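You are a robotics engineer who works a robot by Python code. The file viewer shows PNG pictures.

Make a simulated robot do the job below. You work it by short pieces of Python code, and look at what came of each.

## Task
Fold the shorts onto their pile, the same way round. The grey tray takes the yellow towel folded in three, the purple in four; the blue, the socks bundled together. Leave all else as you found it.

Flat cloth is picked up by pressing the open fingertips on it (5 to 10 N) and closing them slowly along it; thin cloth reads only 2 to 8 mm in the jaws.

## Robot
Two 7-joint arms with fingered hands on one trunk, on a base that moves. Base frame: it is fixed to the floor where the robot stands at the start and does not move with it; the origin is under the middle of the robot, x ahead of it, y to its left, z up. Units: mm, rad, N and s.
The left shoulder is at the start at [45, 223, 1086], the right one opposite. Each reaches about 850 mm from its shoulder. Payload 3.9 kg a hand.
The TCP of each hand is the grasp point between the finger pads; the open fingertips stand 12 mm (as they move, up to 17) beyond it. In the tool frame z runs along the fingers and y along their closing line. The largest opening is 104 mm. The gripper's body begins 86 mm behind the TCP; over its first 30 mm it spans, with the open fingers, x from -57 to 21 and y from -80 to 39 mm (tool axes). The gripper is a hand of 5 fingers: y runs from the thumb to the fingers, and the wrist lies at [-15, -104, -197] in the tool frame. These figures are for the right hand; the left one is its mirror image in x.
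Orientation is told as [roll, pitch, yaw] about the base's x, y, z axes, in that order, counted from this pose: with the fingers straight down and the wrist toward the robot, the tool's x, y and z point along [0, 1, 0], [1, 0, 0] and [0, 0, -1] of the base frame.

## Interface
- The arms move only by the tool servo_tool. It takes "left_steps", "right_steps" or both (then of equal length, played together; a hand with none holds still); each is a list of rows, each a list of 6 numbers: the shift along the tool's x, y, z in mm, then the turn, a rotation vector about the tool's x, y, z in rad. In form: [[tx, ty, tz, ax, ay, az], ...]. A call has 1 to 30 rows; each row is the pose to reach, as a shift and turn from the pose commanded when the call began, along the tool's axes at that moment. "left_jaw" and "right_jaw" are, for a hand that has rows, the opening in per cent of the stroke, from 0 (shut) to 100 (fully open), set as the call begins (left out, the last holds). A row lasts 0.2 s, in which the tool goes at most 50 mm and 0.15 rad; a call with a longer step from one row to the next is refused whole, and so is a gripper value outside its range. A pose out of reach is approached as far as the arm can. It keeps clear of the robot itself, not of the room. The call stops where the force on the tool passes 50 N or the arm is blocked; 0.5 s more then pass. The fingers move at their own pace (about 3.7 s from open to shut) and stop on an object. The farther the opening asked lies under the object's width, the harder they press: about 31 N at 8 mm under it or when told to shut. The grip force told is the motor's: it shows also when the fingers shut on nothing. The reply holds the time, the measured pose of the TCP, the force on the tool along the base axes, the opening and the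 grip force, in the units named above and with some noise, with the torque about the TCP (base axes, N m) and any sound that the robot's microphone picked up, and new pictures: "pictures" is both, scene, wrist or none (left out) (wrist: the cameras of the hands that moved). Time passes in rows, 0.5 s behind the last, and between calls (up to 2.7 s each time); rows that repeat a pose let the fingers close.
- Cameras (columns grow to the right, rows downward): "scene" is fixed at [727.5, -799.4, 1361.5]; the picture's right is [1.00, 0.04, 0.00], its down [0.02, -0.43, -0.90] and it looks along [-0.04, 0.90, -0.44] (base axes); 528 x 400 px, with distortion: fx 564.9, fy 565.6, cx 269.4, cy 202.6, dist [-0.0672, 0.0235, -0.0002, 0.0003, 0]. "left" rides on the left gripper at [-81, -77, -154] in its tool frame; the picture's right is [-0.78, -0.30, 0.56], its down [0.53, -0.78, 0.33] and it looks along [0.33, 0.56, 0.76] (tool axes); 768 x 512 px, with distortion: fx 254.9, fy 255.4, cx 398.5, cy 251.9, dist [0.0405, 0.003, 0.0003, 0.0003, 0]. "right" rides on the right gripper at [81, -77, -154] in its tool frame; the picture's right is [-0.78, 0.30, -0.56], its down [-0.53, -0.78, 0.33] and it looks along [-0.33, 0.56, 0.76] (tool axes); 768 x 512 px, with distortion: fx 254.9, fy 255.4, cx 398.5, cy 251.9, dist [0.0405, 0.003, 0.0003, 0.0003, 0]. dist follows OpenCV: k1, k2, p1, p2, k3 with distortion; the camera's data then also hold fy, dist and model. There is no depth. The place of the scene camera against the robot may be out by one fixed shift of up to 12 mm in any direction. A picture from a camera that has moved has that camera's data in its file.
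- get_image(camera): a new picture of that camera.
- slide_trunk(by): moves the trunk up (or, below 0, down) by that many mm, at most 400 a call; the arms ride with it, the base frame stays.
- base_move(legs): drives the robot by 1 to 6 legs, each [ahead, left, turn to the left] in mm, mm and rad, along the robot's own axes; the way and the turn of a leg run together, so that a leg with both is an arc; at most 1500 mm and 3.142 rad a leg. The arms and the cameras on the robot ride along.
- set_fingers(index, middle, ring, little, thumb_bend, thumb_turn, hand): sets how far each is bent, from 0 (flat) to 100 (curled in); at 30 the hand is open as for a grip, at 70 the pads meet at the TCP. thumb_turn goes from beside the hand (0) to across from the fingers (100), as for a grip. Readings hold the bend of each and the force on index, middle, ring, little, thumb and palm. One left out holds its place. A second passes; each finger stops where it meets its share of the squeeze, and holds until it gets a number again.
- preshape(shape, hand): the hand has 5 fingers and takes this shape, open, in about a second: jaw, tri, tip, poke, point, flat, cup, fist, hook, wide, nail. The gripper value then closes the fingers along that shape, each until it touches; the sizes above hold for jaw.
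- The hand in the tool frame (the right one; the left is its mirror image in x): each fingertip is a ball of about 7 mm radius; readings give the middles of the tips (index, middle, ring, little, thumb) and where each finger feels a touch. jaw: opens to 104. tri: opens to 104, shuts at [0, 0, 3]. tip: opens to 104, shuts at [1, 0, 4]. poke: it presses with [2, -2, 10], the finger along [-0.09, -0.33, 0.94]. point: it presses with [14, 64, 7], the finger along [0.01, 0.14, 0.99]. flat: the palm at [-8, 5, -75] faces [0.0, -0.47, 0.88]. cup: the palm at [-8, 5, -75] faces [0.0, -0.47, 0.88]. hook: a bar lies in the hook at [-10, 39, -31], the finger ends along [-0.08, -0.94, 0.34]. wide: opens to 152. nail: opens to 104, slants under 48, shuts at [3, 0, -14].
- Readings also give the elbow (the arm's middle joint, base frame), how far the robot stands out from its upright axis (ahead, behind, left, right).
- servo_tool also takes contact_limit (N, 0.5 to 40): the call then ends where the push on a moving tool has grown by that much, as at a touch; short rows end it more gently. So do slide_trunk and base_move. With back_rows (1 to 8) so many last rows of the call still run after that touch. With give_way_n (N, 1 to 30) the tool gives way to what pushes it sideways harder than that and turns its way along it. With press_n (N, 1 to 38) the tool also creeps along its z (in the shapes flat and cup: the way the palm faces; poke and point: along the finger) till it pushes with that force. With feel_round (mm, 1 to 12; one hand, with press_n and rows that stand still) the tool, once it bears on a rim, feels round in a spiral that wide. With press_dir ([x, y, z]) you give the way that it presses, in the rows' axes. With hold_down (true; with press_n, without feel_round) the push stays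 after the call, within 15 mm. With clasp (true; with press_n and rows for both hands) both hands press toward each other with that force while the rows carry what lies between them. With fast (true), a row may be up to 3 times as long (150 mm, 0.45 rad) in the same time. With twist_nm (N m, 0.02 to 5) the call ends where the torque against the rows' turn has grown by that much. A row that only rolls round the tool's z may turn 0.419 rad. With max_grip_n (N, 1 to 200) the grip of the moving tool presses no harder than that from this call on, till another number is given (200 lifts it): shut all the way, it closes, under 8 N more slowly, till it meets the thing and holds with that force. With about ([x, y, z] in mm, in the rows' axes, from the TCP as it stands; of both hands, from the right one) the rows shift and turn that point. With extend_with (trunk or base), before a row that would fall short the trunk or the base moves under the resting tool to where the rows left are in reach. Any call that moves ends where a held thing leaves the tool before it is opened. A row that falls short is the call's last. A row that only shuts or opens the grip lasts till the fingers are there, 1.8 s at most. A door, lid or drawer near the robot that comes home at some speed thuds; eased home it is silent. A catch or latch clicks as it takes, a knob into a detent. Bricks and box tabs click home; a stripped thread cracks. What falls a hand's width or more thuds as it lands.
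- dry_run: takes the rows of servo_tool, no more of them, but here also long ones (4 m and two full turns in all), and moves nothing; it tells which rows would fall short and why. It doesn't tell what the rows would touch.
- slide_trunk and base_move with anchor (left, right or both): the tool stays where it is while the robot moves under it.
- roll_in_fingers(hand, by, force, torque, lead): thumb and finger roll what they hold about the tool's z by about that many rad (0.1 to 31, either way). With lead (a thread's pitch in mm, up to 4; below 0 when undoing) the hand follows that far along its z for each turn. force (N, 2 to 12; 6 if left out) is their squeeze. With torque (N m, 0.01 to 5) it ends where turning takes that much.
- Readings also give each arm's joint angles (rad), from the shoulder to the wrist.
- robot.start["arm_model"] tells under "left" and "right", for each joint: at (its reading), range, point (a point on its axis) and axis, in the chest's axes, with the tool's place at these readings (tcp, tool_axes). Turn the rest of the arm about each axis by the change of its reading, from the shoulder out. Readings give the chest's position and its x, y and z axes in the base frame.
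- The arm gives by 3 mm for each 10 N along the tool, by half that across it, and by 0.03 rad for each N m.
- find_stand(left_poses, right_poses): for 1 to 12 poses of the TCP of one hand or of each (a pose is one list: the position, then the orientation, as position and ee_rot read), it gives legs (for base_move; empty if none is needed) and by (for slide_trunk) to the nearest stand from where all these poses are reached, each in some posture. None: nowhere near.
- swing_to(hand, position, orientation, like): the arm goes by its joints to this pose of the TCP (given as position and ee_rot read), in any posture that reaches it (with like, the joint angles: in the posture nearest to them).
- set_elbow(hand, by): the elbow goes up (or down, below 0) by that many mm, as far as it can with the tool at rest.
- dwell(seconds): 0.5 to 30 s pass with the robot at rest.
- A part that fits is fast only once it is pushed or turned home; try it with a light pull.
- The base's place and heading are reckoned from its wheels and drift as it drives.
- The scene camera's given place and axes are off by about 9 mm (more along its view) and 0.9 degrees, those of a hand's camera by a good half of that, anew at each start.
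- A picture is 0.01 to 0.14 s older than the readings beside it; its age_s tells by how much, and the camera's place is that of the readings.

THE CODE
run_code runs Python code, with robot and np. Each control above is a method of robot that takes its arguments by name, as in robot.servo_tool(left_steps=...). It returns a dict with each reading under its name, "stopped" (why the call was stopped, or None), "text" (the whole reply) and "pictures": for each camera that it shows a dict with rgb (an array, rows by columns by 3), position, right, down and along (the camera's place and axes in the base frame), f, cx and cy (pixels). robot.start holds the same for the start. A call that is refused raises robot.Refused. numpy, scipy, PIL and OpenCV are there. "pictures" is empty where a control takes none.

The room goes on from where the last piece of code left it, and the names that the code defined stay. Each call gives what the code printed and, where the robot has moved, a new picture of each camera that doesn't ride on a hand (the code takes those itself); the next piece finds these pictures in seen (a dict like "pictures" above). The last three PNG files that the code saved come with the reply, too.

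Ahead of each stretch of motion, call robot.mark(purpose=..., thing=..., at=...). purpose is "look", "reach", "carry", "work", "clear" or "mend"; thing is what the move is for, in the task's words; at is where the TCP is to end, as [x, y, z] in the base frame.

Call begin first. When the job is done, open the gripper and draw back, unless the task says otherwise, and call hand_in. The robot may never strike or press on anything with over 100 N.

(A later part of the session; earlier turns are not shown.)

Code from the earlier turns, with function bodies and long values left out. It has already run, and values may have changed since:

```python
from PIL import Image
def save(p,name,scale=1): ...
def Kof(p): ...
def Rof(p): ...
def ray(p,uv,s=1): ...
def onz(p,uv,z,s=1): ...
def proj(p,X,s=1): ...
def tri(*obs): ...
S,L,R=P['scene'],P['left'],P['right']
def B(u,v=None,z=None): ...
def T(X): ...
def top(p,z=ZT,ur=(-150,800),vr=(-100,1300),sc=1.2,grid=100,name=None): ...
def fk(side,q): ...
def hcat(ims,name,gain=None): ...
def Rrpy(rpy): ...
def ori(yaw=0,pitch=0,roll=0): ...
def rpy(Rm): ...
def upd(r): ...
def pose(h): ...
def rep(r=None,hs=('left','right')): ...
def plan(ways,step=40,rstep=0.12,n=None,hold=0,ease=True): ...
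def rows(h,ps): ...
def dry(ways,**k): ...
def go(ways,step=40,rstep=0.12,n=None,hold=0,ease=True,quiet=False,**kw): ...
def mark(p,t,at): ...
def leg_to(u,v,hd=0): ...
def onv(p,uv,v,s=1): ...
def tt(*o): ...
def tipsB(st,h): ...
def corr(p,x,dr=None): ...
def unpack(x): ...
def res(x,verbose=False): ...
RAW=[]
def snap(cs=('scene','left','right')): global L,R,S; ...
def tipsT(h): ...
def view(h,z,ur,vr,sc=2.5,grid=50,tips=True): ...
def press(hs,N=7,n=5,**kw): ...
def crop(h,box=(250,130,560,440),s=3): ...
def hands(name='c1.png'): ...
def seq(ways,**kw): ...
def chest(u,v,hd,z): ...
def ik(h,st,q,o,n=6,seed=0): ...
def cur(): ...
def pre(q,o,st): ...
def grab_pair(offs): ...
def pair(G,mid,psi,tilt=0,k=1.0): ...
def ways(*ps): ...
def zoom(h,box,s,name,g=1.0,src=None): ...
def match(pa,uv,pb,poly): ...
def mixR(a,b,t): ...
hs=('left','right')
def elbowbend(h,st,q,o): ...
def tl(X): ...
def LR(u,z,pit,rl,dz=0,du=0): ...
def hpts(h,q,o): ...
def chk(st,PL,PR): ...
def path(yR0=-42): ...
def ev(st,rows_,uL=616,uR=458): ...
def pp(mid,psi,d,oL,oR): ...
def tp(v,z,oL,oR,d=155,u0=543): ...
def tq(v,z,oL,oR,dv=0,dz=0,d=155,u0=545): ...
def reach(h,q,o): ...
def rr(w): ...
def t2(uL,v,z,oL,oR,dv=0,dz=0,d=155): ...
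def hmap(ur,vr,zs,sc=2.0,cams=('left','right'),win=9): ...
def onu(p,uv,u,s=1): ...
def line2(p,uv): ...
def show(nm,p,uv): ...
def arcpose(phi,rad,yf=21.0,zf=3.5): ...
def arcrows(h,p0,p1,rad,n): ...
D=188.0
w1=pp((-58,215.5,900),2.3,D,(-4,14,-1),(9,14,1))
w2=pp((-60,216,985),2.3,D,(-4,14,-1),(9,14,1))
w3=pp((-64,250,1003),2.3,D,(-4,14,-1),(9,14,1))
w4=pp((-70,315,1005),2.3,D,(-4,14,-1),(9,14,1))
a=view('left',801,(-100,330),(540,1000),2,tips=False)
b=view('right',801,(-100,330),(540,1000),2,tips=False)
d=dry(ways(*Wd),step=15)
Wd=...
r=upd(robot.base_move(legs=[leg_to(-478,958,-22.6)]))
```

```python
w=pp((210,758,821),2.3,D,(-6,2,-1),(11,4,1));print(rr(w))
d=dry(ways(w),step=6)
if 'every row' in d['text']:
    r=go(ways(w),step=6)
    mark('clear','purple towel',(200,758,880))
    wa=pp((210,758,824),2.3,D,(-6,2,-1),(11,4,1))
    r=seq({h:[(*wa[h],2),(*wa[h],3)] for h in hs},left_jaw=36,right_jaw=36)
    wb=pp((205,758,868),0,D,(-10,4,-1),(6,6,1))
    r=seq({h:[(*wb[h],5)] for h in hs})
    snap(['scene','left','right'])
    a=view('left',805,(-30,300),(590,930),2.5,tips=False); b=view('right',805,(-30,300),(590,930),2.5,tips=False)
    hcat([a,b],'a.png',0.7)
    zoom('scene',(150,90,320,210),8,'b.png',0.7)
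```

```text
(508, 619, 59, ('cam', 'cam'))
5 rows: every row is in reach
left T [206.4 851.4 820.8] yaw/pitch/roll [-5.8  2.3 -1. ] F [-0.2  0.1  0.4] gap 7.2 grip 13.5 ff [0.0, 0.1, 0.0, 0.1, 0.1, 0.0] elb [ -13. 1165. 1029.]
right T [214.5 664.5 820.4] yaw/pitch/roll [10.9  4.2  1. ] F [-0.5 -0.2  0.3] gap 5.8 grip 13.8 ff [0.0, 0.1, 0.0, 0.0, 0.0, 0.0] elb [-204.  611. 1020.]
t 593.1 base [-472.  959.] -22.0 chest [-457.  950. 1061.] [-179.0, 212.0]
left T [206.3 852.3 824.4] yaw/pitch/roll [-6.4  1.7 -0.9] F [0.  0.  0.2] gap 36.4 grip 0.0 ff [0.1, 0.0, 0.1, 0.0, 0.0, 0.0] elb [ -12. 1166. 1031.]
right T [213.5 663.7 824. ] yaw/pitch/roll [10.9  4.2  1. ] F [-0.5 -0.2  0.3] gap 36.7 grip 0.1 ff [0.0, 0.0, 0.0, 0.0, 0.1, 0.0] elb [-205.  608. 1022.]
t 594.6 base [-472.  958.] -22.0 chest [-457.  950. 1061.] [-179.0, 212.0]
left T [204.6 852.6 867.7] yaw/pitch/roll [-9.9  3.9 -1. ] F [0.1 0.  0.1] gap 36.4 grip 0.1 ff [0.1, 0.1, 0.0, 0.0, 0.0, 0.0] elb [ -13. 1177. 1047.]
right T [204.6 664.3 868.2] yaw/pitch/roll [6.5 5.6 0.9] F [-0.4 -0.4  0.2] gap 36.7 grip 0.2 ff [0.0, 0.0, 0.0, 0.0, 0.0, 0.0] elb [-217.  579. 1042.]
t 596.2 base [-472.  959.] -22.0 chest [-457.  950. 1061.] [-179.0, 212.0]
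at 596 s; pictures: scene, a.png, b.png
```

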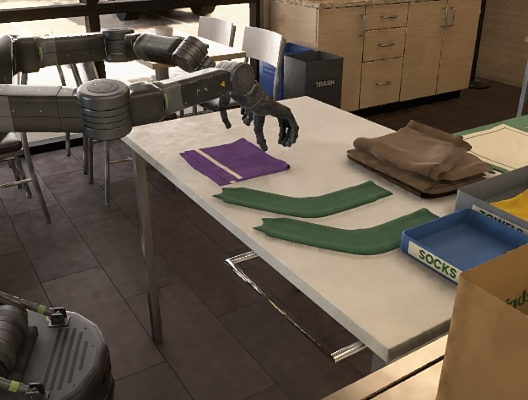

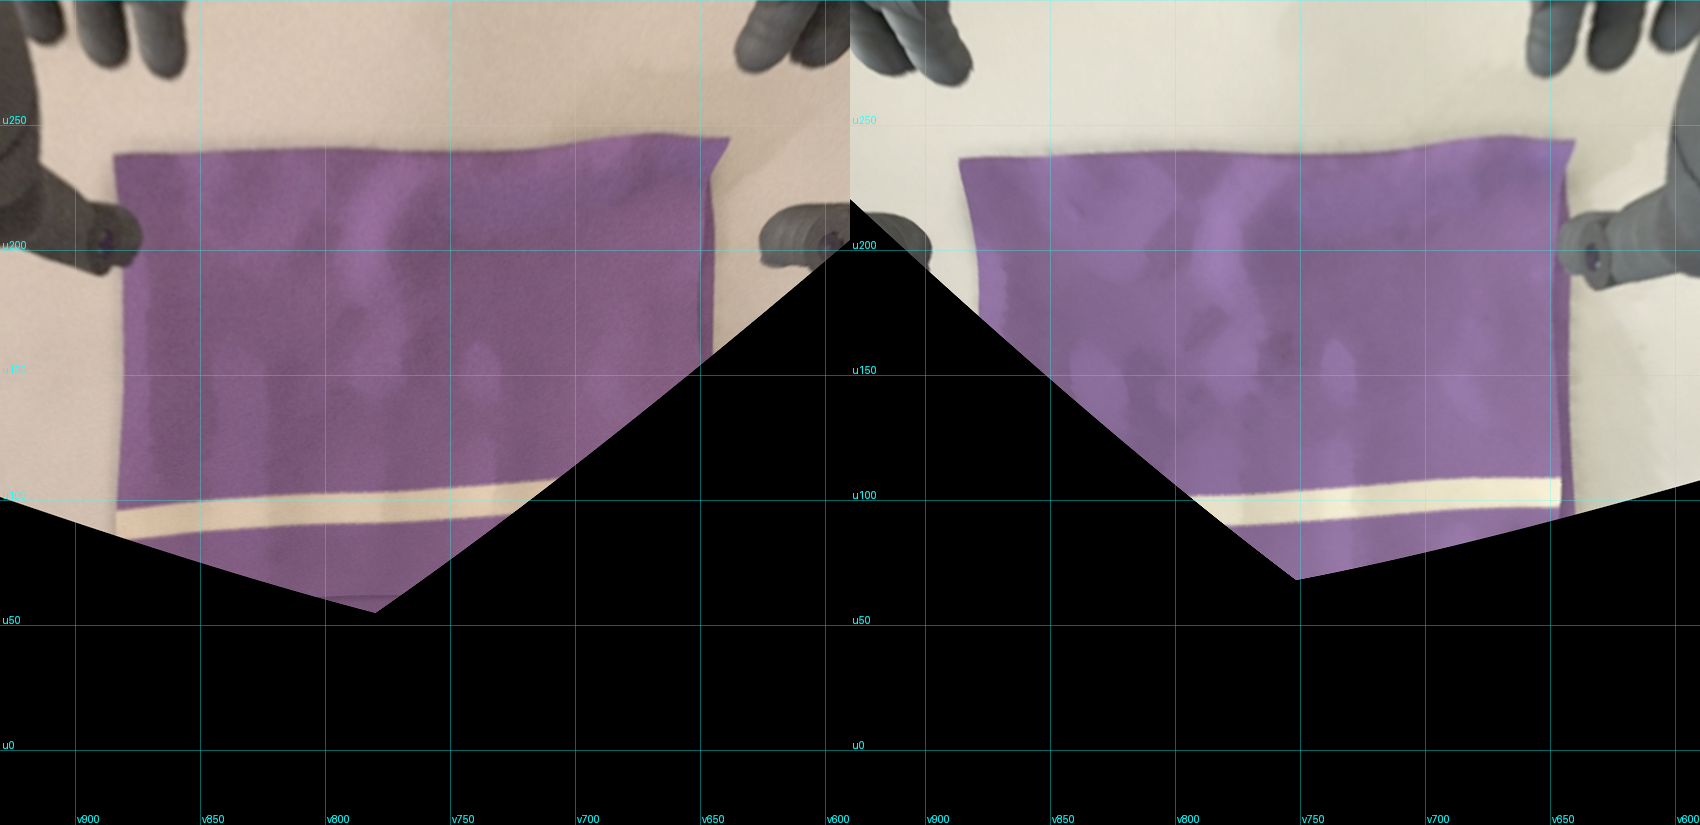

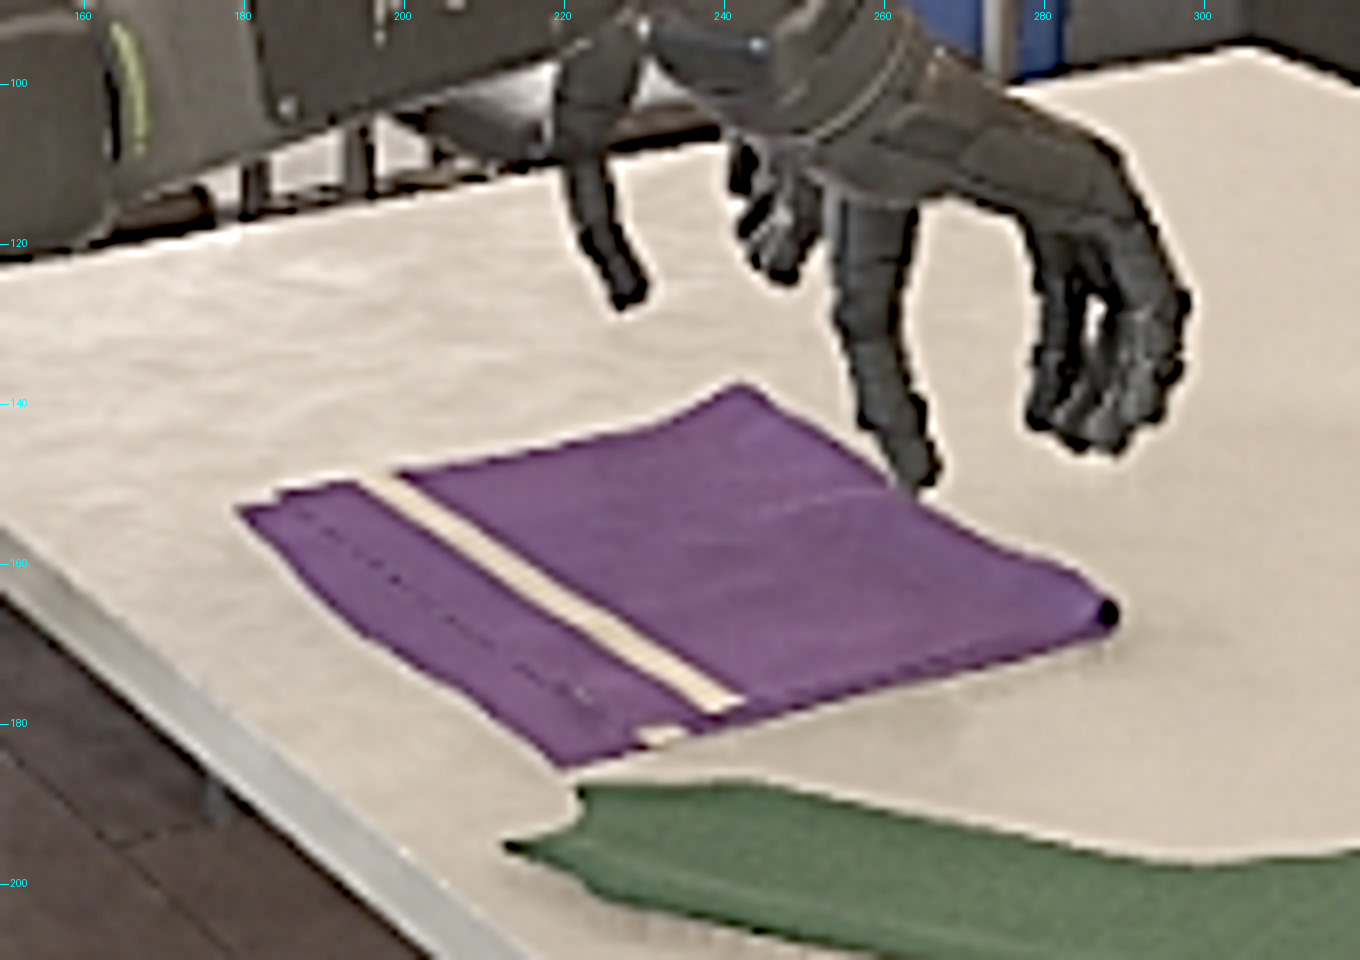

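```python
prev=None
for i,(raw,st) in enumerate(RAW):
    g=(st['left_finger_gap'],st['right_finger_gap']);f=(st['left_gripper_force'],st['right_gripper_force']);z=(round(st['left_position'][2]),round(st['right_position'][2]))
    if prev is not None and ((f[0]>3)!=(prev[1][0]>3) or (f[1]>3)!=(prev[1][1]>3)) and (f[0]>3 or f[1]>3): print(i+2,st['time_s'],'before',prev[0],'after',g,f,z)
    prev=(g,f)
```

```text
5 20.4 before (56.5, 56.5) after (0.0, 0.0) (31.0, 30.9) (814, 813)
12 55.9 before (62.3, 61.9) after (11.2, 0.0) (31.2, 31.5) (815, 814)
17 83.9 before (75.6, 78.5) after (20.2, 24.8) (31.1, 31.2) (818, 817)
26 122.6 before (51.5, 46.4) after (51.5, 0.0) (0.0, 31.0) (961, 802)
33 163.7 before (37.1, 0.0) after (0.0, 0.0) (14.5, 31.0) (1106, 1270)
42 203.8 before (38.5, 38.5) after (0.0, 0.0) (12.0, 12.1) (813, 814)
52 262.8 before (35.6, 35.6) after (0.0, 0.0) (12.0, 11.9) (814, 814)
58 294.2 before (36.4, 37.4) after (0.0, 0.0) (12.2, 11.7) (813, 813)
66 326.5 before (36.0, 37.1) after (0.0, 0.0) (8.0, 8.2) (813, 813)
67 330.4 before (0.0, 0.0) after (0.0, 0.0) (2.7, 7.8) (828, 830)
69 340.8 before (45.4, 0.0) after (0.0, 0.0) (12.4, 7.9) (814, 830)
76 362.8 before (46.8, 46.4) after (0.0, 0.0) (12.1, 12.2) (815, 815)
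82 393.6 before (42.5, 40.3) after (42.5, 0.0) (0.0, 13.0) (915, 815)
94 430.9 before (56.9, 0.0) after (0.0, 0.0) (12.6, 13.2) (933, 1290)
96 441.3 before (0.0, 0.0) after (0.0, 60.5) (12.7, 0.1) (1290, 964)
100 456.1 before (0.0, 43.6) after (0.0, 34.9) (13.3, 7.3) (1250, 1067)
101 458.9 before (0.0, 34.9) after (0.0, 0.0) (13.1, 2.0) (1250, 1067)
103 472.9 before (0.0, 33.1) after (0.0, 0.0) (12.8, 13.0) (1244, 1067)
109 500.9 before (38.5, 38.5) after (0.0, 0.0) (13.1, 12.7) (813, 813)
128 575.8 before (28.4, 27.7) after (7.2, 5.8) (14.0, 14.4) (792, 792)
at 596 s; pictures: none, as the robot has not moved
```

```python
def k1(h,st,q,o):
    k=ik(h,st,q,o,n=3);return (round(elbowbend(h,st,q,o)),k['err'],k['margin'],k['j'])
for st in [(-420,930,-30),(-400,1000,-35),(-380,1040,-40),(-350,1100,-48),(-320,1150,-55),(-380,1100,-40)]:
    st=(*st,1061)
    print(st,'R level',k1('right',st,(80,762,815),ori(-88,0,0)),'R rolled',k1('right',st,(80,762,822),ori(-78,0,18)),'L level',k1('left',st,(220,762,815),ori(-93,0,0)),'Rsim',k1('right',st,(80,762,815),ori(-82,2,9)),'Lsim',k1('left',st,(220,762,815),ori(-98,2,-9)))
```

```text
(-420, 930, -30, 1061) R level (570, 0.0, 0.03, 2) R rolled (493, 0.0, 0.26, 2) L level (555, 0.0, 0.69, 6) Rsim (530, 0.0, 0.13, 2) Lsim (592, 0.0, 0.58, 6)
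(-400, 1000, -35, 1061) R level (553, 0.0, 0.13, 2) R rolled (476, 0.1, 0.38, 2) L level (551, 0.0, 0.74, 6) Rsim (512, 0.0, 0.24, 2) Lsim (586, 0.0, 0.58, 6)
(-380, 1040, -40, 1061) R level (546, 0.0, 0.16, 2) R rolled (470, 0.0, 0.33, 6) L level (538, 0.0, 0.73, 6) Rsim (505, 0.0, 0.27, 2) Lsim (571, 0.0, 0.58, 6)
(-350, 1100, -48, 1061) R level (545, 0.0, 0.18, 2) R rolled (472, 0.0, 0.45, 2) L level (521, 0.0, 0.77, 6) Rsim (504, 0.0, 0.31, 2) Lsim (553, 0.0, 0.66, 6)
(-320, 1150, -55, 1061) R level (547, 0.0, 0.19, 2) R rolled (478, 0.0, 0.46, 2) L level (508, 0.0, 0.78, 6) Rsim (507, 0.0, 0.33, 2) Lsim (537, 0.0, 0.77, 6)
(-380, 1100, -40, 1061) R level (546, 0.0, 0.27, 2) R rolled (472, 0.0, 0.47, 6) L level (574, 0.0, 0.71, 6) Rsim (505, 0.0, 0.4, 2) Lsim (606, 0.0, 0.62, 6)
at 596 s; pictures: none, as the robot has not moved
```

```python
mark('reach','purple towel',(82,762,835))
r=upd(robot.base_move(legs=[leg_to(-405,1008,-34)]));rep(r)
wa={'left':((275,770,890),ori(-62,6,-2)),'right':((115,680,872),ori(-45,4,2))}
wb={'left':((285,765,890),ori(-95,6,-2)),'right':((82,762,838),ori(-88,0,0))}
def minsep(ws):
    pl=plan(ways(*ws),20,0.1,None,0,True);out=[]
    for (pa,Ra),(pb,Rb) in zip(pl['left'],pl['right']): out.append(rr({'left':(tuple(T(pa)),Ra),'right':(tuple(T(pb)),Rb)}))
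    return min(o[2] for o in out),max(o[0] for o in out),max(o[1] for o in out)
print(minsep([wa,wb]))
d=dry(ways(wa,wb),step=25)
if 'every row' in d['text'] and minsep([wa,wb])[0]>50:
    r=go(ways(wa,wb),step=25,rstep=0.13,left_jaw=68,right_jaw=68)
    snap(['scene','left','right'])
    a=view('left',805,(-30,300),(590,930),2.5); b=view('right',805,(-30,300),(590,930),2.5)
    hcat([a,b],'a.png',0.7)
```

```text
left T [235.9 765.8 867.8] yaw/pitch/roll [-21.7   3.9  -0.9] F [-0.3 -0.   0.1] gap 36.4 grip 0.0 ff [0.1, 0.1, 0.1, 0.0, 0.0, 0.1] elb [  90. 1128. 1047.]
right T [197.7 581.3 868.2] yaw/pitch/roll [-5.7  5.7  0.9] F [-0.5 -0.2  0.2] gap 36.7 grip 0.1 ff [0.0, 0.1, 0.1, 0.0, 0.1, 0.0] elb [-233.  584. 1042.]
t 598.1 base [-407. 1009.] -34.1 chest [-391.  996. 1061.] [-179.0, 212.0]
(50, 616, 589)
15 rows: every row is in reach
at 598 s; pictures: scene
```

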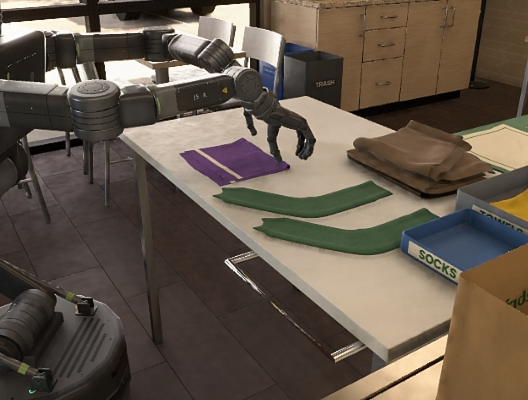

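```python
wa={'left':((280,772,893),ori(-70,6,-3)),'right':((110,675,866),ori(-42,4,3))}
print(minsep([wa,wb]))
d=dry(ways(wa,wb),step=25)
if 'every row' in d['text'] and minsep([wa,wb])[0]>52:
    r=go(ways(wa,wb),step=25,rstep=0.13,left_jaw=68,right_jaw=68)
    snap(['scene','left','right'])
    a=view('left',805,(-30,300),(590,930),2.5); b=view('right',805,(-30,300),(590,930),2.5)
    hcat([a,b],'a.png',0.7)
```

```text
(58, 616, 590)
16 rows: every row is in reach
left T [285.7 764.6 890. ] yaw/pitch/roll [-94.9   6.1  -2.3] F [-0.2  0.1  0.3] gap 71.6 grip 0.1 ff [0.0, 0.0, 0.0, 0.0, 0.0, 0.0] elb [  80. 1076. 1042.]
right T [ 83.  761.7 837.7] yaw/pitch/roll [-87.9  -0.   -0.2] F [-0.8 -0.1  0.4] gap 70.6 grip 0.1 ff [0.1, 0.1, 0.0, 0.0, 0.1, 0.1] elb [-178.  681. 1049.]
t 602.3 base [-407. 1009.] -34.1 chest [-391.  998. 1062.] [-179.0, 212.0]
at 602 s; pictures: scene, a.png
```

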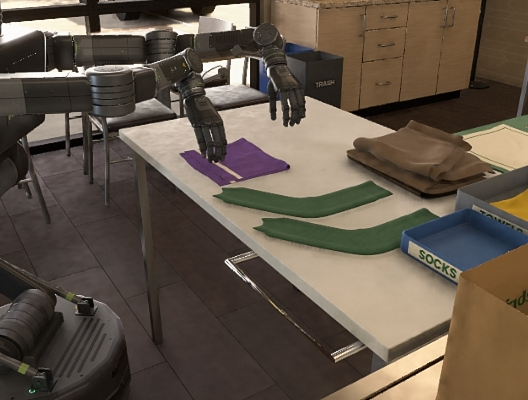

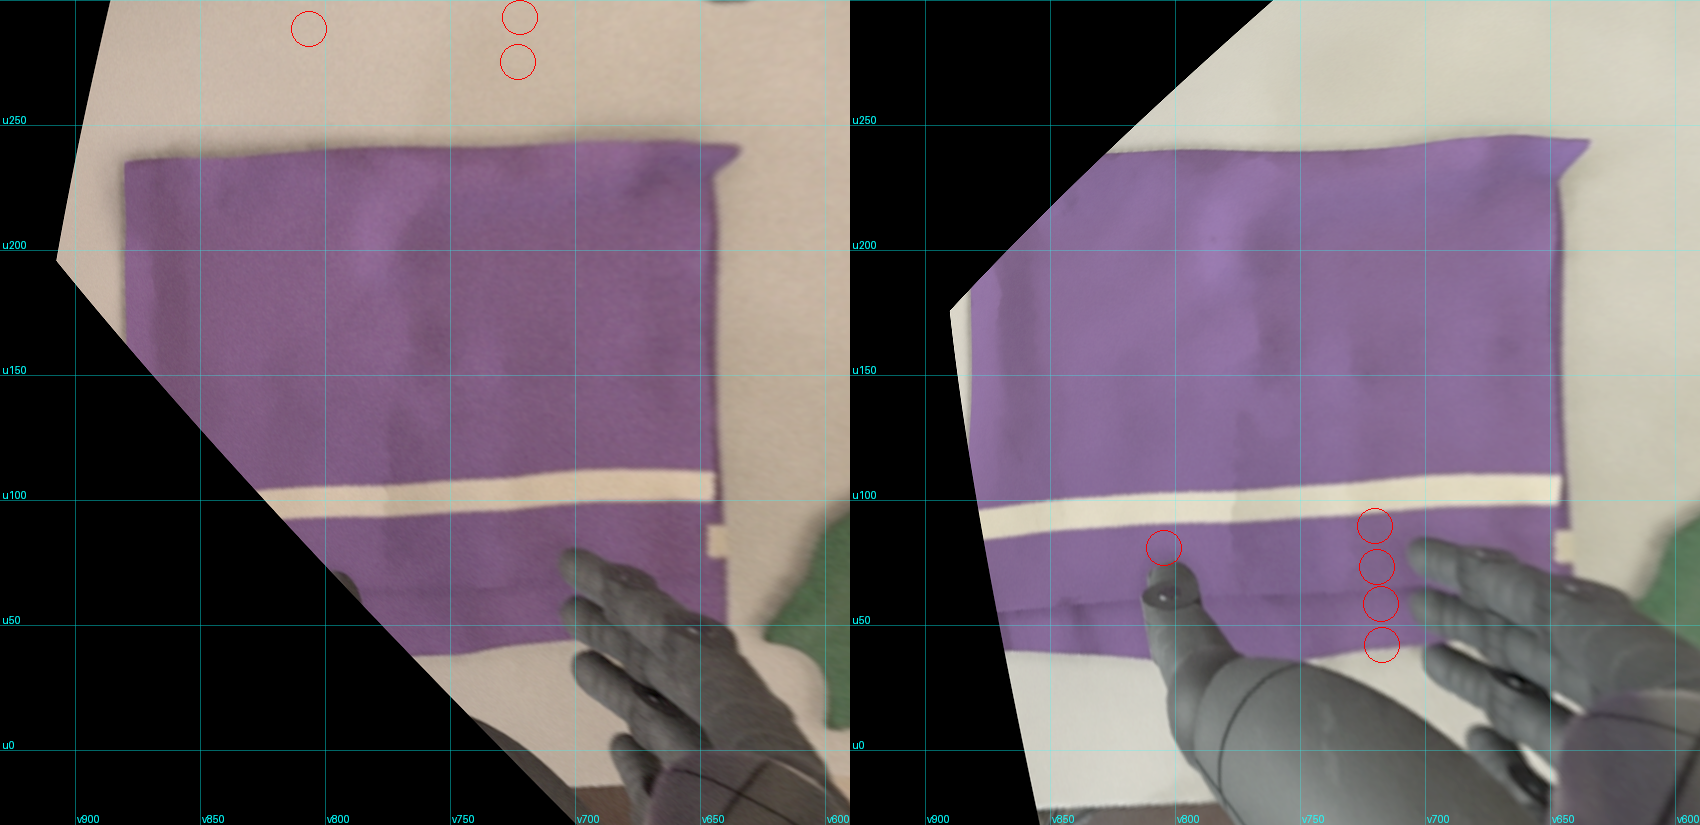

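```python
r=go({'right':[((84,762,824),ori(-88.5,0.5,0))]},step=8)
press(['right'],7,6)
press(['right'],7,15,right_jaw=0,max_grip_n=14)
snap(['scene','left','right'])
a=view('left',805,(-30,300),(590,930),2.5); b=view('right',805,(-30,300),(590,930),2.5)
hcat([a,b],'a.png',0.7)
zoom('scene',(150,90,320,210),8,'b.png',0.7)
zoom('right',(220,140,520,440),3,'c.png',0.7)
```

```text
right T [ 83.9 762.4 824.1] yaw/pitch/roll [-88.5   0.3   0.1] F [-0.5 -0.2  0.1] gap 70.6 grip 0.1 ff [0.0, 0.0, 0.1, 0.0, 0.1, 0.1] elb [-178.  683. 1041.]
t 603.1 base [-407. 1009.] -34.1 chest [-391.  998. 1061.] [-179.0, 212.0]
right T [ 84.4 761.6 812.7] yaw/pitch/roll [-88.5   0.5   0.3] F [-1.6  0.   9.5] gap 70.6 grip 0.1 ff [0.0, 0.0, 0.0, 0.0, 0.0, 0.0] elb [-178.  684. 1034.]
t 604.6 base [-407. 1009.] -34.1 chest [-392.  998. 1062.] [-179.0, 212.0]
right T [ 84.5 762.6 814. ] yaw/pitch/roll [-88.4   0.4   0.4] F [-0.4  1.4  6.8] gap 0.0 grip 14.0 ff [0.1, 0.1, 0.1, 0.0, 0.0, 0.1] elb [-178.  684. 1034.]
t 611.0 base [-407. 1009.] -34.1 chest [-391.  998. 1062.] [-179.0, 212.0]
at 611 s; pictures: scene, a.png, b.png, c.png
```

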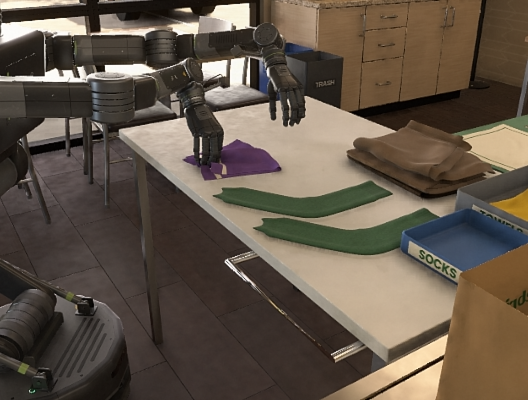

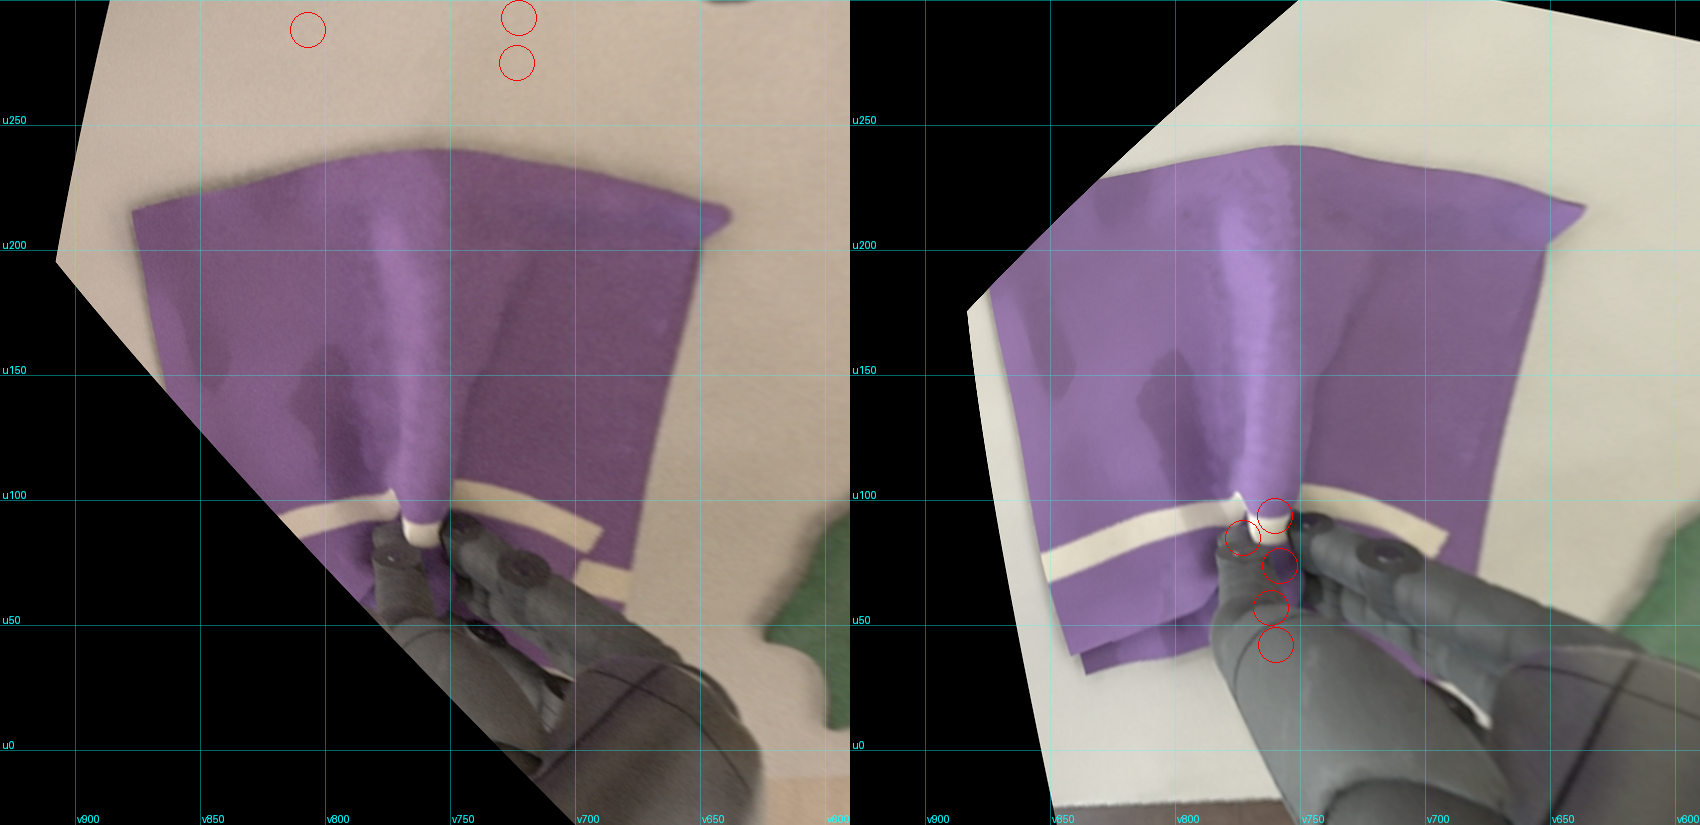

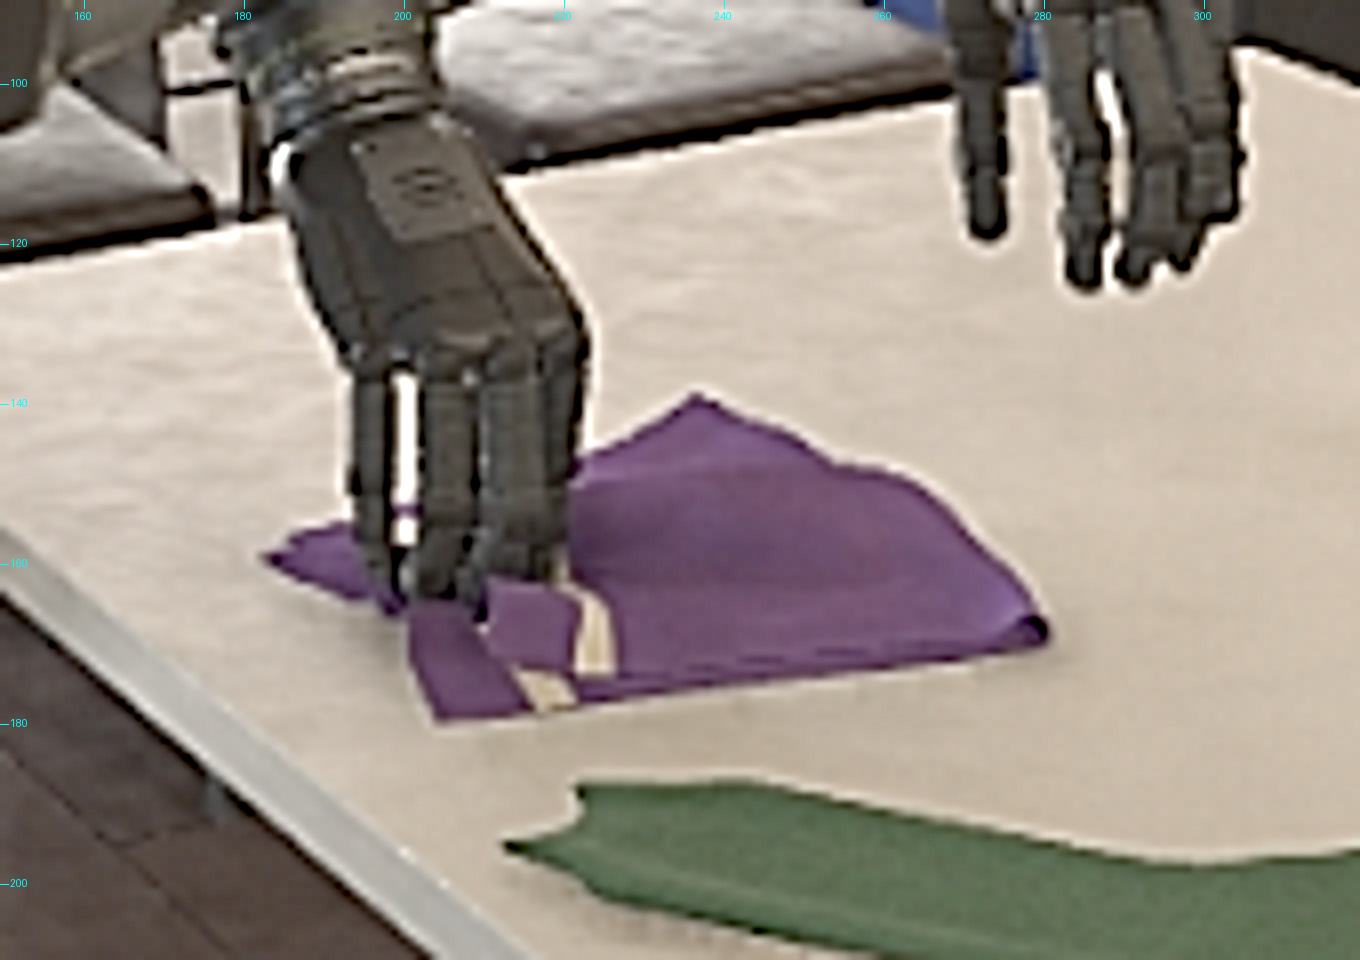

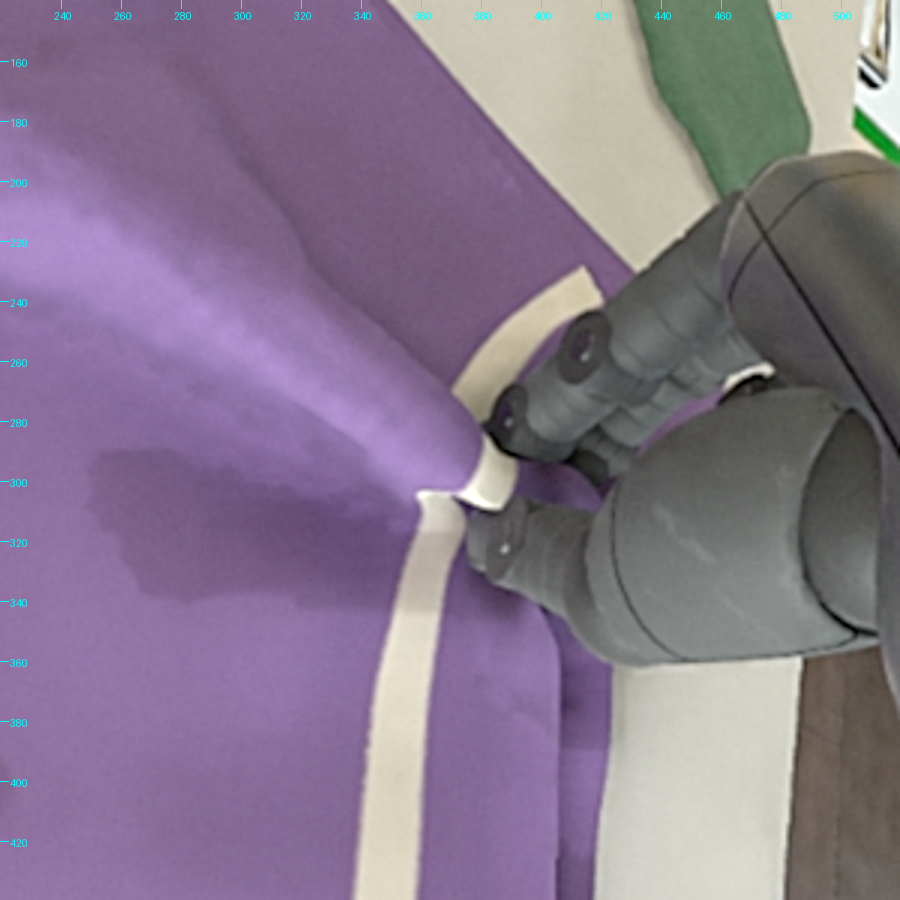

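```python
for oR in [(-80,0,18),(-78,0,14),(-75,8,12),(-80,12,12),(-75,15,10),(-80,18,10)]:
    w={'left':((214,761,813),ori(-94,0,0)),'right':((85,762,828),ori(*oR))}
    w0={'left':((214,761,830),ori(-94,0,0)),'right':w['right']}
    a,b=hpts('left',*w['left']),hpts('right',*w['right'])
    print(oR,rr(w),rr(w0),(a['cam']-b['cam']).round(),round(np.linalg.norm(a['cam']-b['wr'])),round(np.linalg.norm(a['cam']-b['palm'])))
```

```text
(-80, 0, 18) (559, 484, 50, ('cam', 'cam')) (558, 484, 41, ('cam', 'cam')) [ 38.   1. -32.] 152 129
(-78, 0, 14) (559, 493, 42, ('cam', 'cam')) (558, 493, 32, ('cam', 'cam')) [ 29.  -2. -30.] 145 122
(-75, 8, 12) (559, 492, 46, ('cam', 'cam')) (558, 492, 43, ('cam', 'cam')) [ 34. -27. -16.] 148 118
(-80, 12, 12) (559, 505, 45, ('cam', 'cam')) (558, 505, 45, ('cam', 'cam')) [ 26. -35.  -9.] 143 113
(-75, 15, 10) (559, 499, 56, ('cam', 'cam')) (558, 499, 58, ('cam', 'cam')) [ 33. -46.  -1.] 150 114
(-80, 18, 10) (559, 514, 56, ('cam', 'cam')) (558, 514, 60, ('cam', 'cam')) [ 23. -50.   5.] 145 109
at 611 s; pictures: none, as the robot has not moved
```

```python
mark('reach','purple towel',(214,761,814))
wR=((85,762,830),ori(-78,18,12))
wa={'left':((255,763,872),ori(-94,3,-1)),'right':((85,762,826),ori(-81,13,9))}
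wb={'left':((214,761,842),ori(-93,0.5,0)),'right':wR}
print(minsep([wa,wb]));d=dry(ways(wa,wb),step=12)
if 'every row' in d['text'] and minsep([wa,wb])[0]>52:
    r=go(ways(wa,wb),step=12,rstep=0.08)
    snap(['scene','left','right'])
    a=view('left',808,(-30,300),(590,930),2.5); b=view('right',808,(-30,300),(590,930),2.5)
    hcat([a,b],'a.png',0.7)
    zoom('scene',(150,90,320,210),8,'b.png',0.7)
    hcat([Image.fromarray(L['rgb']),Image.fromarray(R['rgb'])],'c.png',0.8)
```

```text
(67, 615, 552)
10 rows: every row is in reach
left T [214.  761.4 840.8] yaw/pitch/roll [-93.3   0.7   0.2] F [-0.2  0.1 -0.1] gap 71.6 grip 0.1 ff [0.1, 0.1, 0.0, 0.0, 0.0, 0.0] elb [  88. 1134. 1013.]
right T [ 84.4 761.6 826.4] yaw/pitch/roll [-78.3  18.   11.9] F [-0.4 -0.3  0. ] gap 0.0 grip 13.6 ff [0.1, 0.0, 0.0, 0.0, 0.1, 0.0] elb [-185.  666. 1025.]
t 613.6 base [-407. 1009.] -34.1 chest [-391.  998. 1061.] [-179.0, 212.0]
at 614 s; pictures: scene, a.png, b.png, c.png
```

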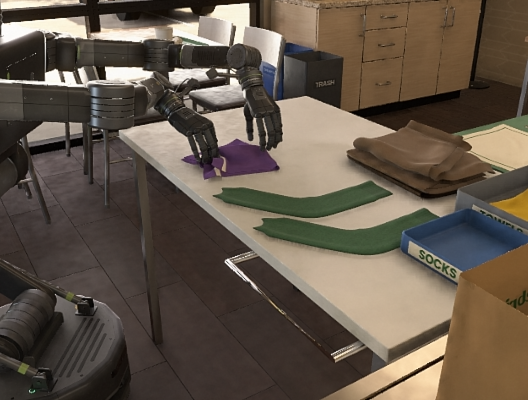

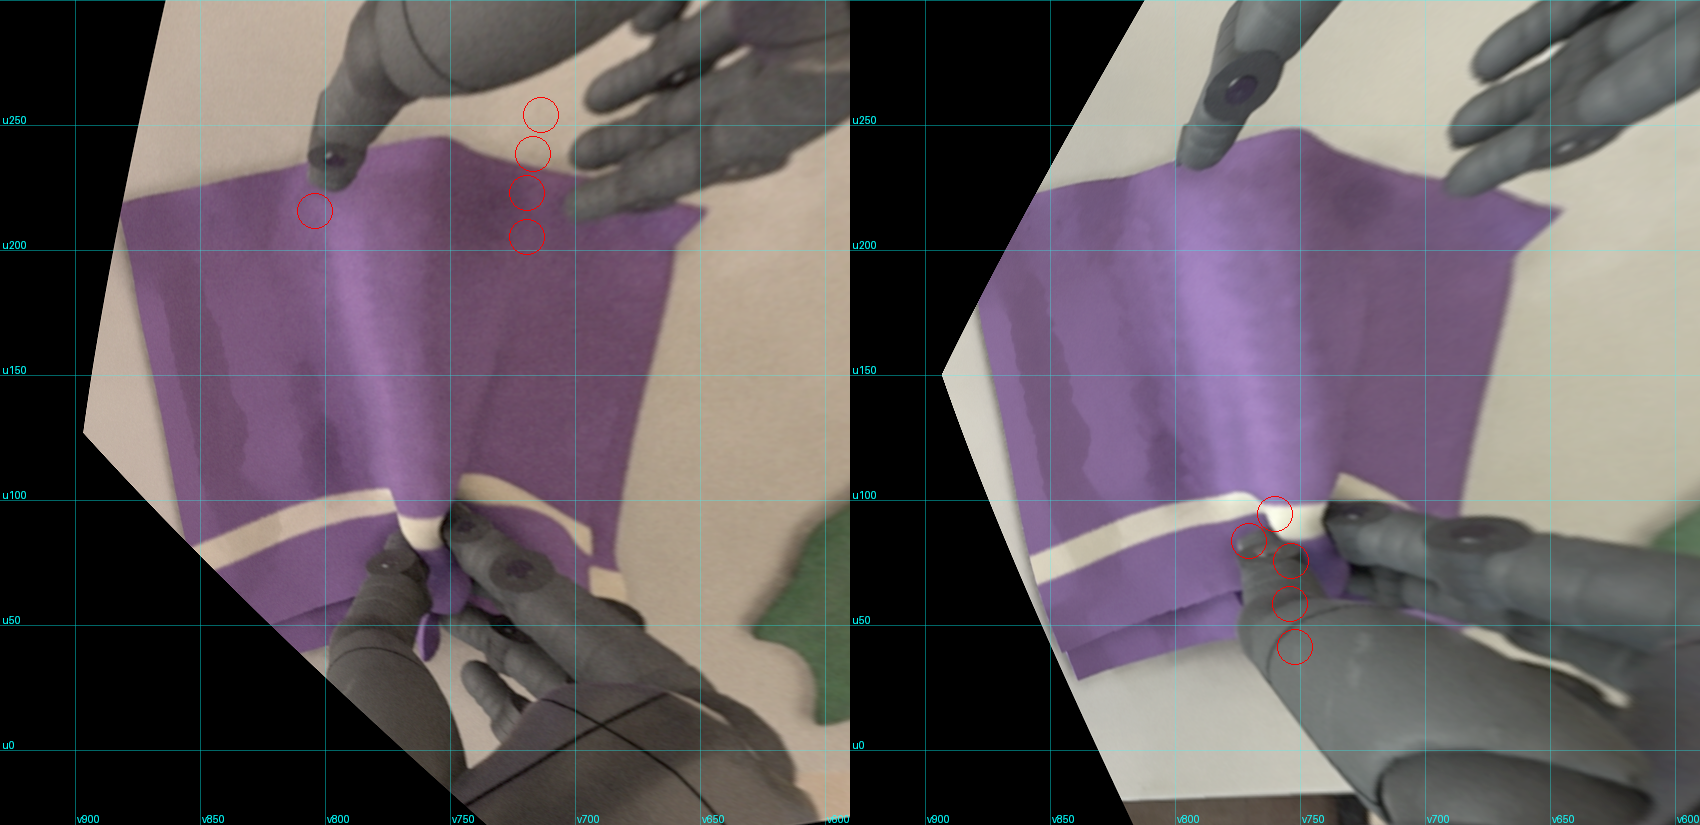

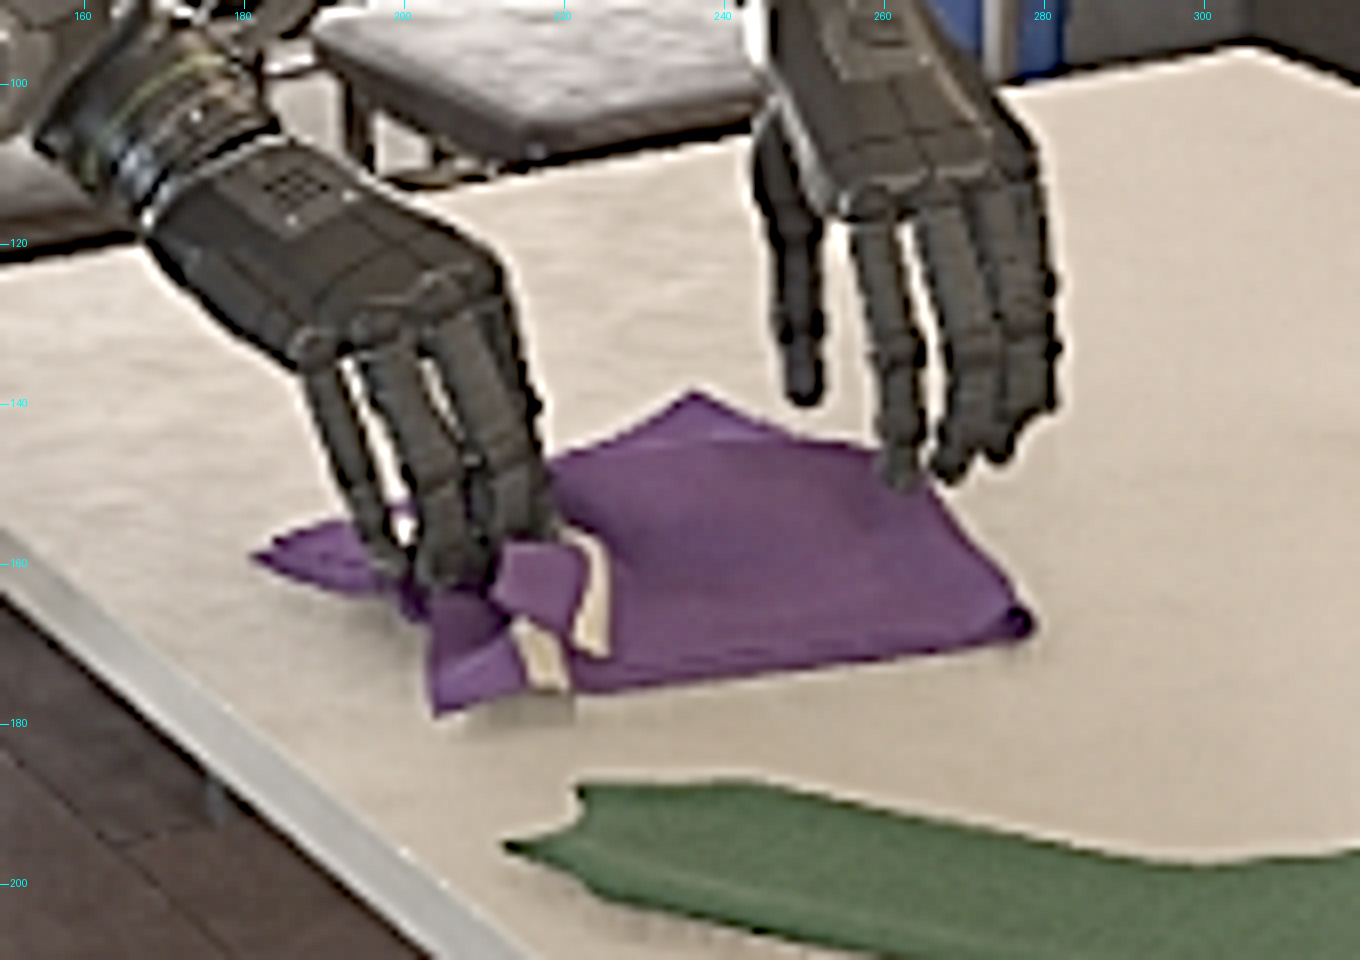

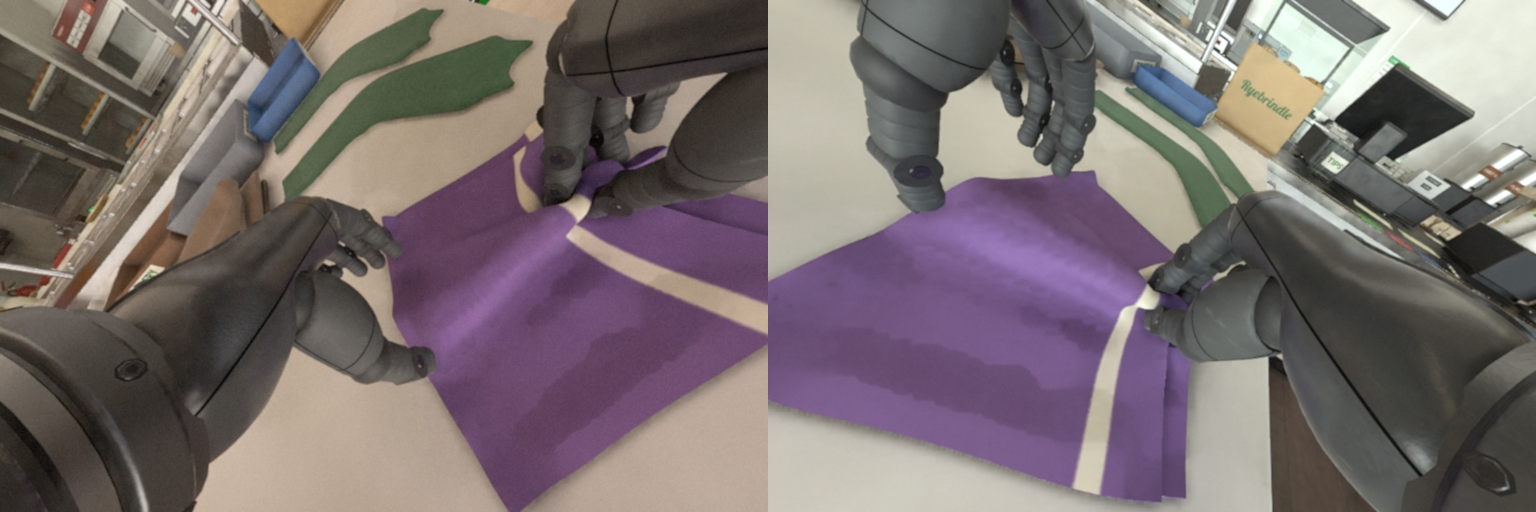

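```python
r=go({'left':[((213,769,826),ori(-91,0.7,0))]},step=8)
press(['left'],7,7)
press(['left'],7,14,left_jaw=0,max_grip_n=14)
snap(['scene','left','right'])
a=view('left',808,(-30,300),(590,930),2.5); b=view('right',808,(-30,300),(590,930),2.5)
hcat([a,b],'a.png',0.7)
zoom('scene',(150,90,320,210),8,'b.png',0.7)
hcat([Image.fromarray(L['rgb']),Image.fromarray(R['rgb'])],'c.png',0.8)
```

```text
left T [213.5 769.5 826.2] yaw/pitch/roll [-90.8   0.5   0. ] F [-0.3  0.3  0.4] gap 71.6 grip 0.1 ff [0.1, 0.0, 0.1, 0.1, 0.1, 0.0] elb [  88. 1145. 1006.]
t 615.5 base [-407. 1009.] -34.1 chest [-391.  998. 1061.] [-179.0, 212.0]
left T [213.1 768.5 812.7] yaw/pitch/roll [-90.8   0.6   0.2] F [-0.4  0.4  7.5] gap 71.6 grip 0.0 ff [0.0, 0.0, 0.1, 0.1, 0.0, 0.0] elb [  87. 1143.  999.]
t 617.3 base [-407. 1009.] -34.1 chest [-392.  998. 1061.] [-179.0, 212.0]
left T [213.1 767.7 813.6] yaw/pitch/roll [-90.8   0.7   0.1] F [-0.5  0.3  6.9] gap 0.0 grip 14.3 ff [0.0, 0.0, 0.1, 0.0, 0.0, 0.0] elb [  86. 1143.  999.]
t 623.4 base [-407. 1009.] -34.1 chest [-392.  998. 1061.] [-179.0, 212.0]
at 623 s; pictures: scene, a.png, b.png, c.png
```

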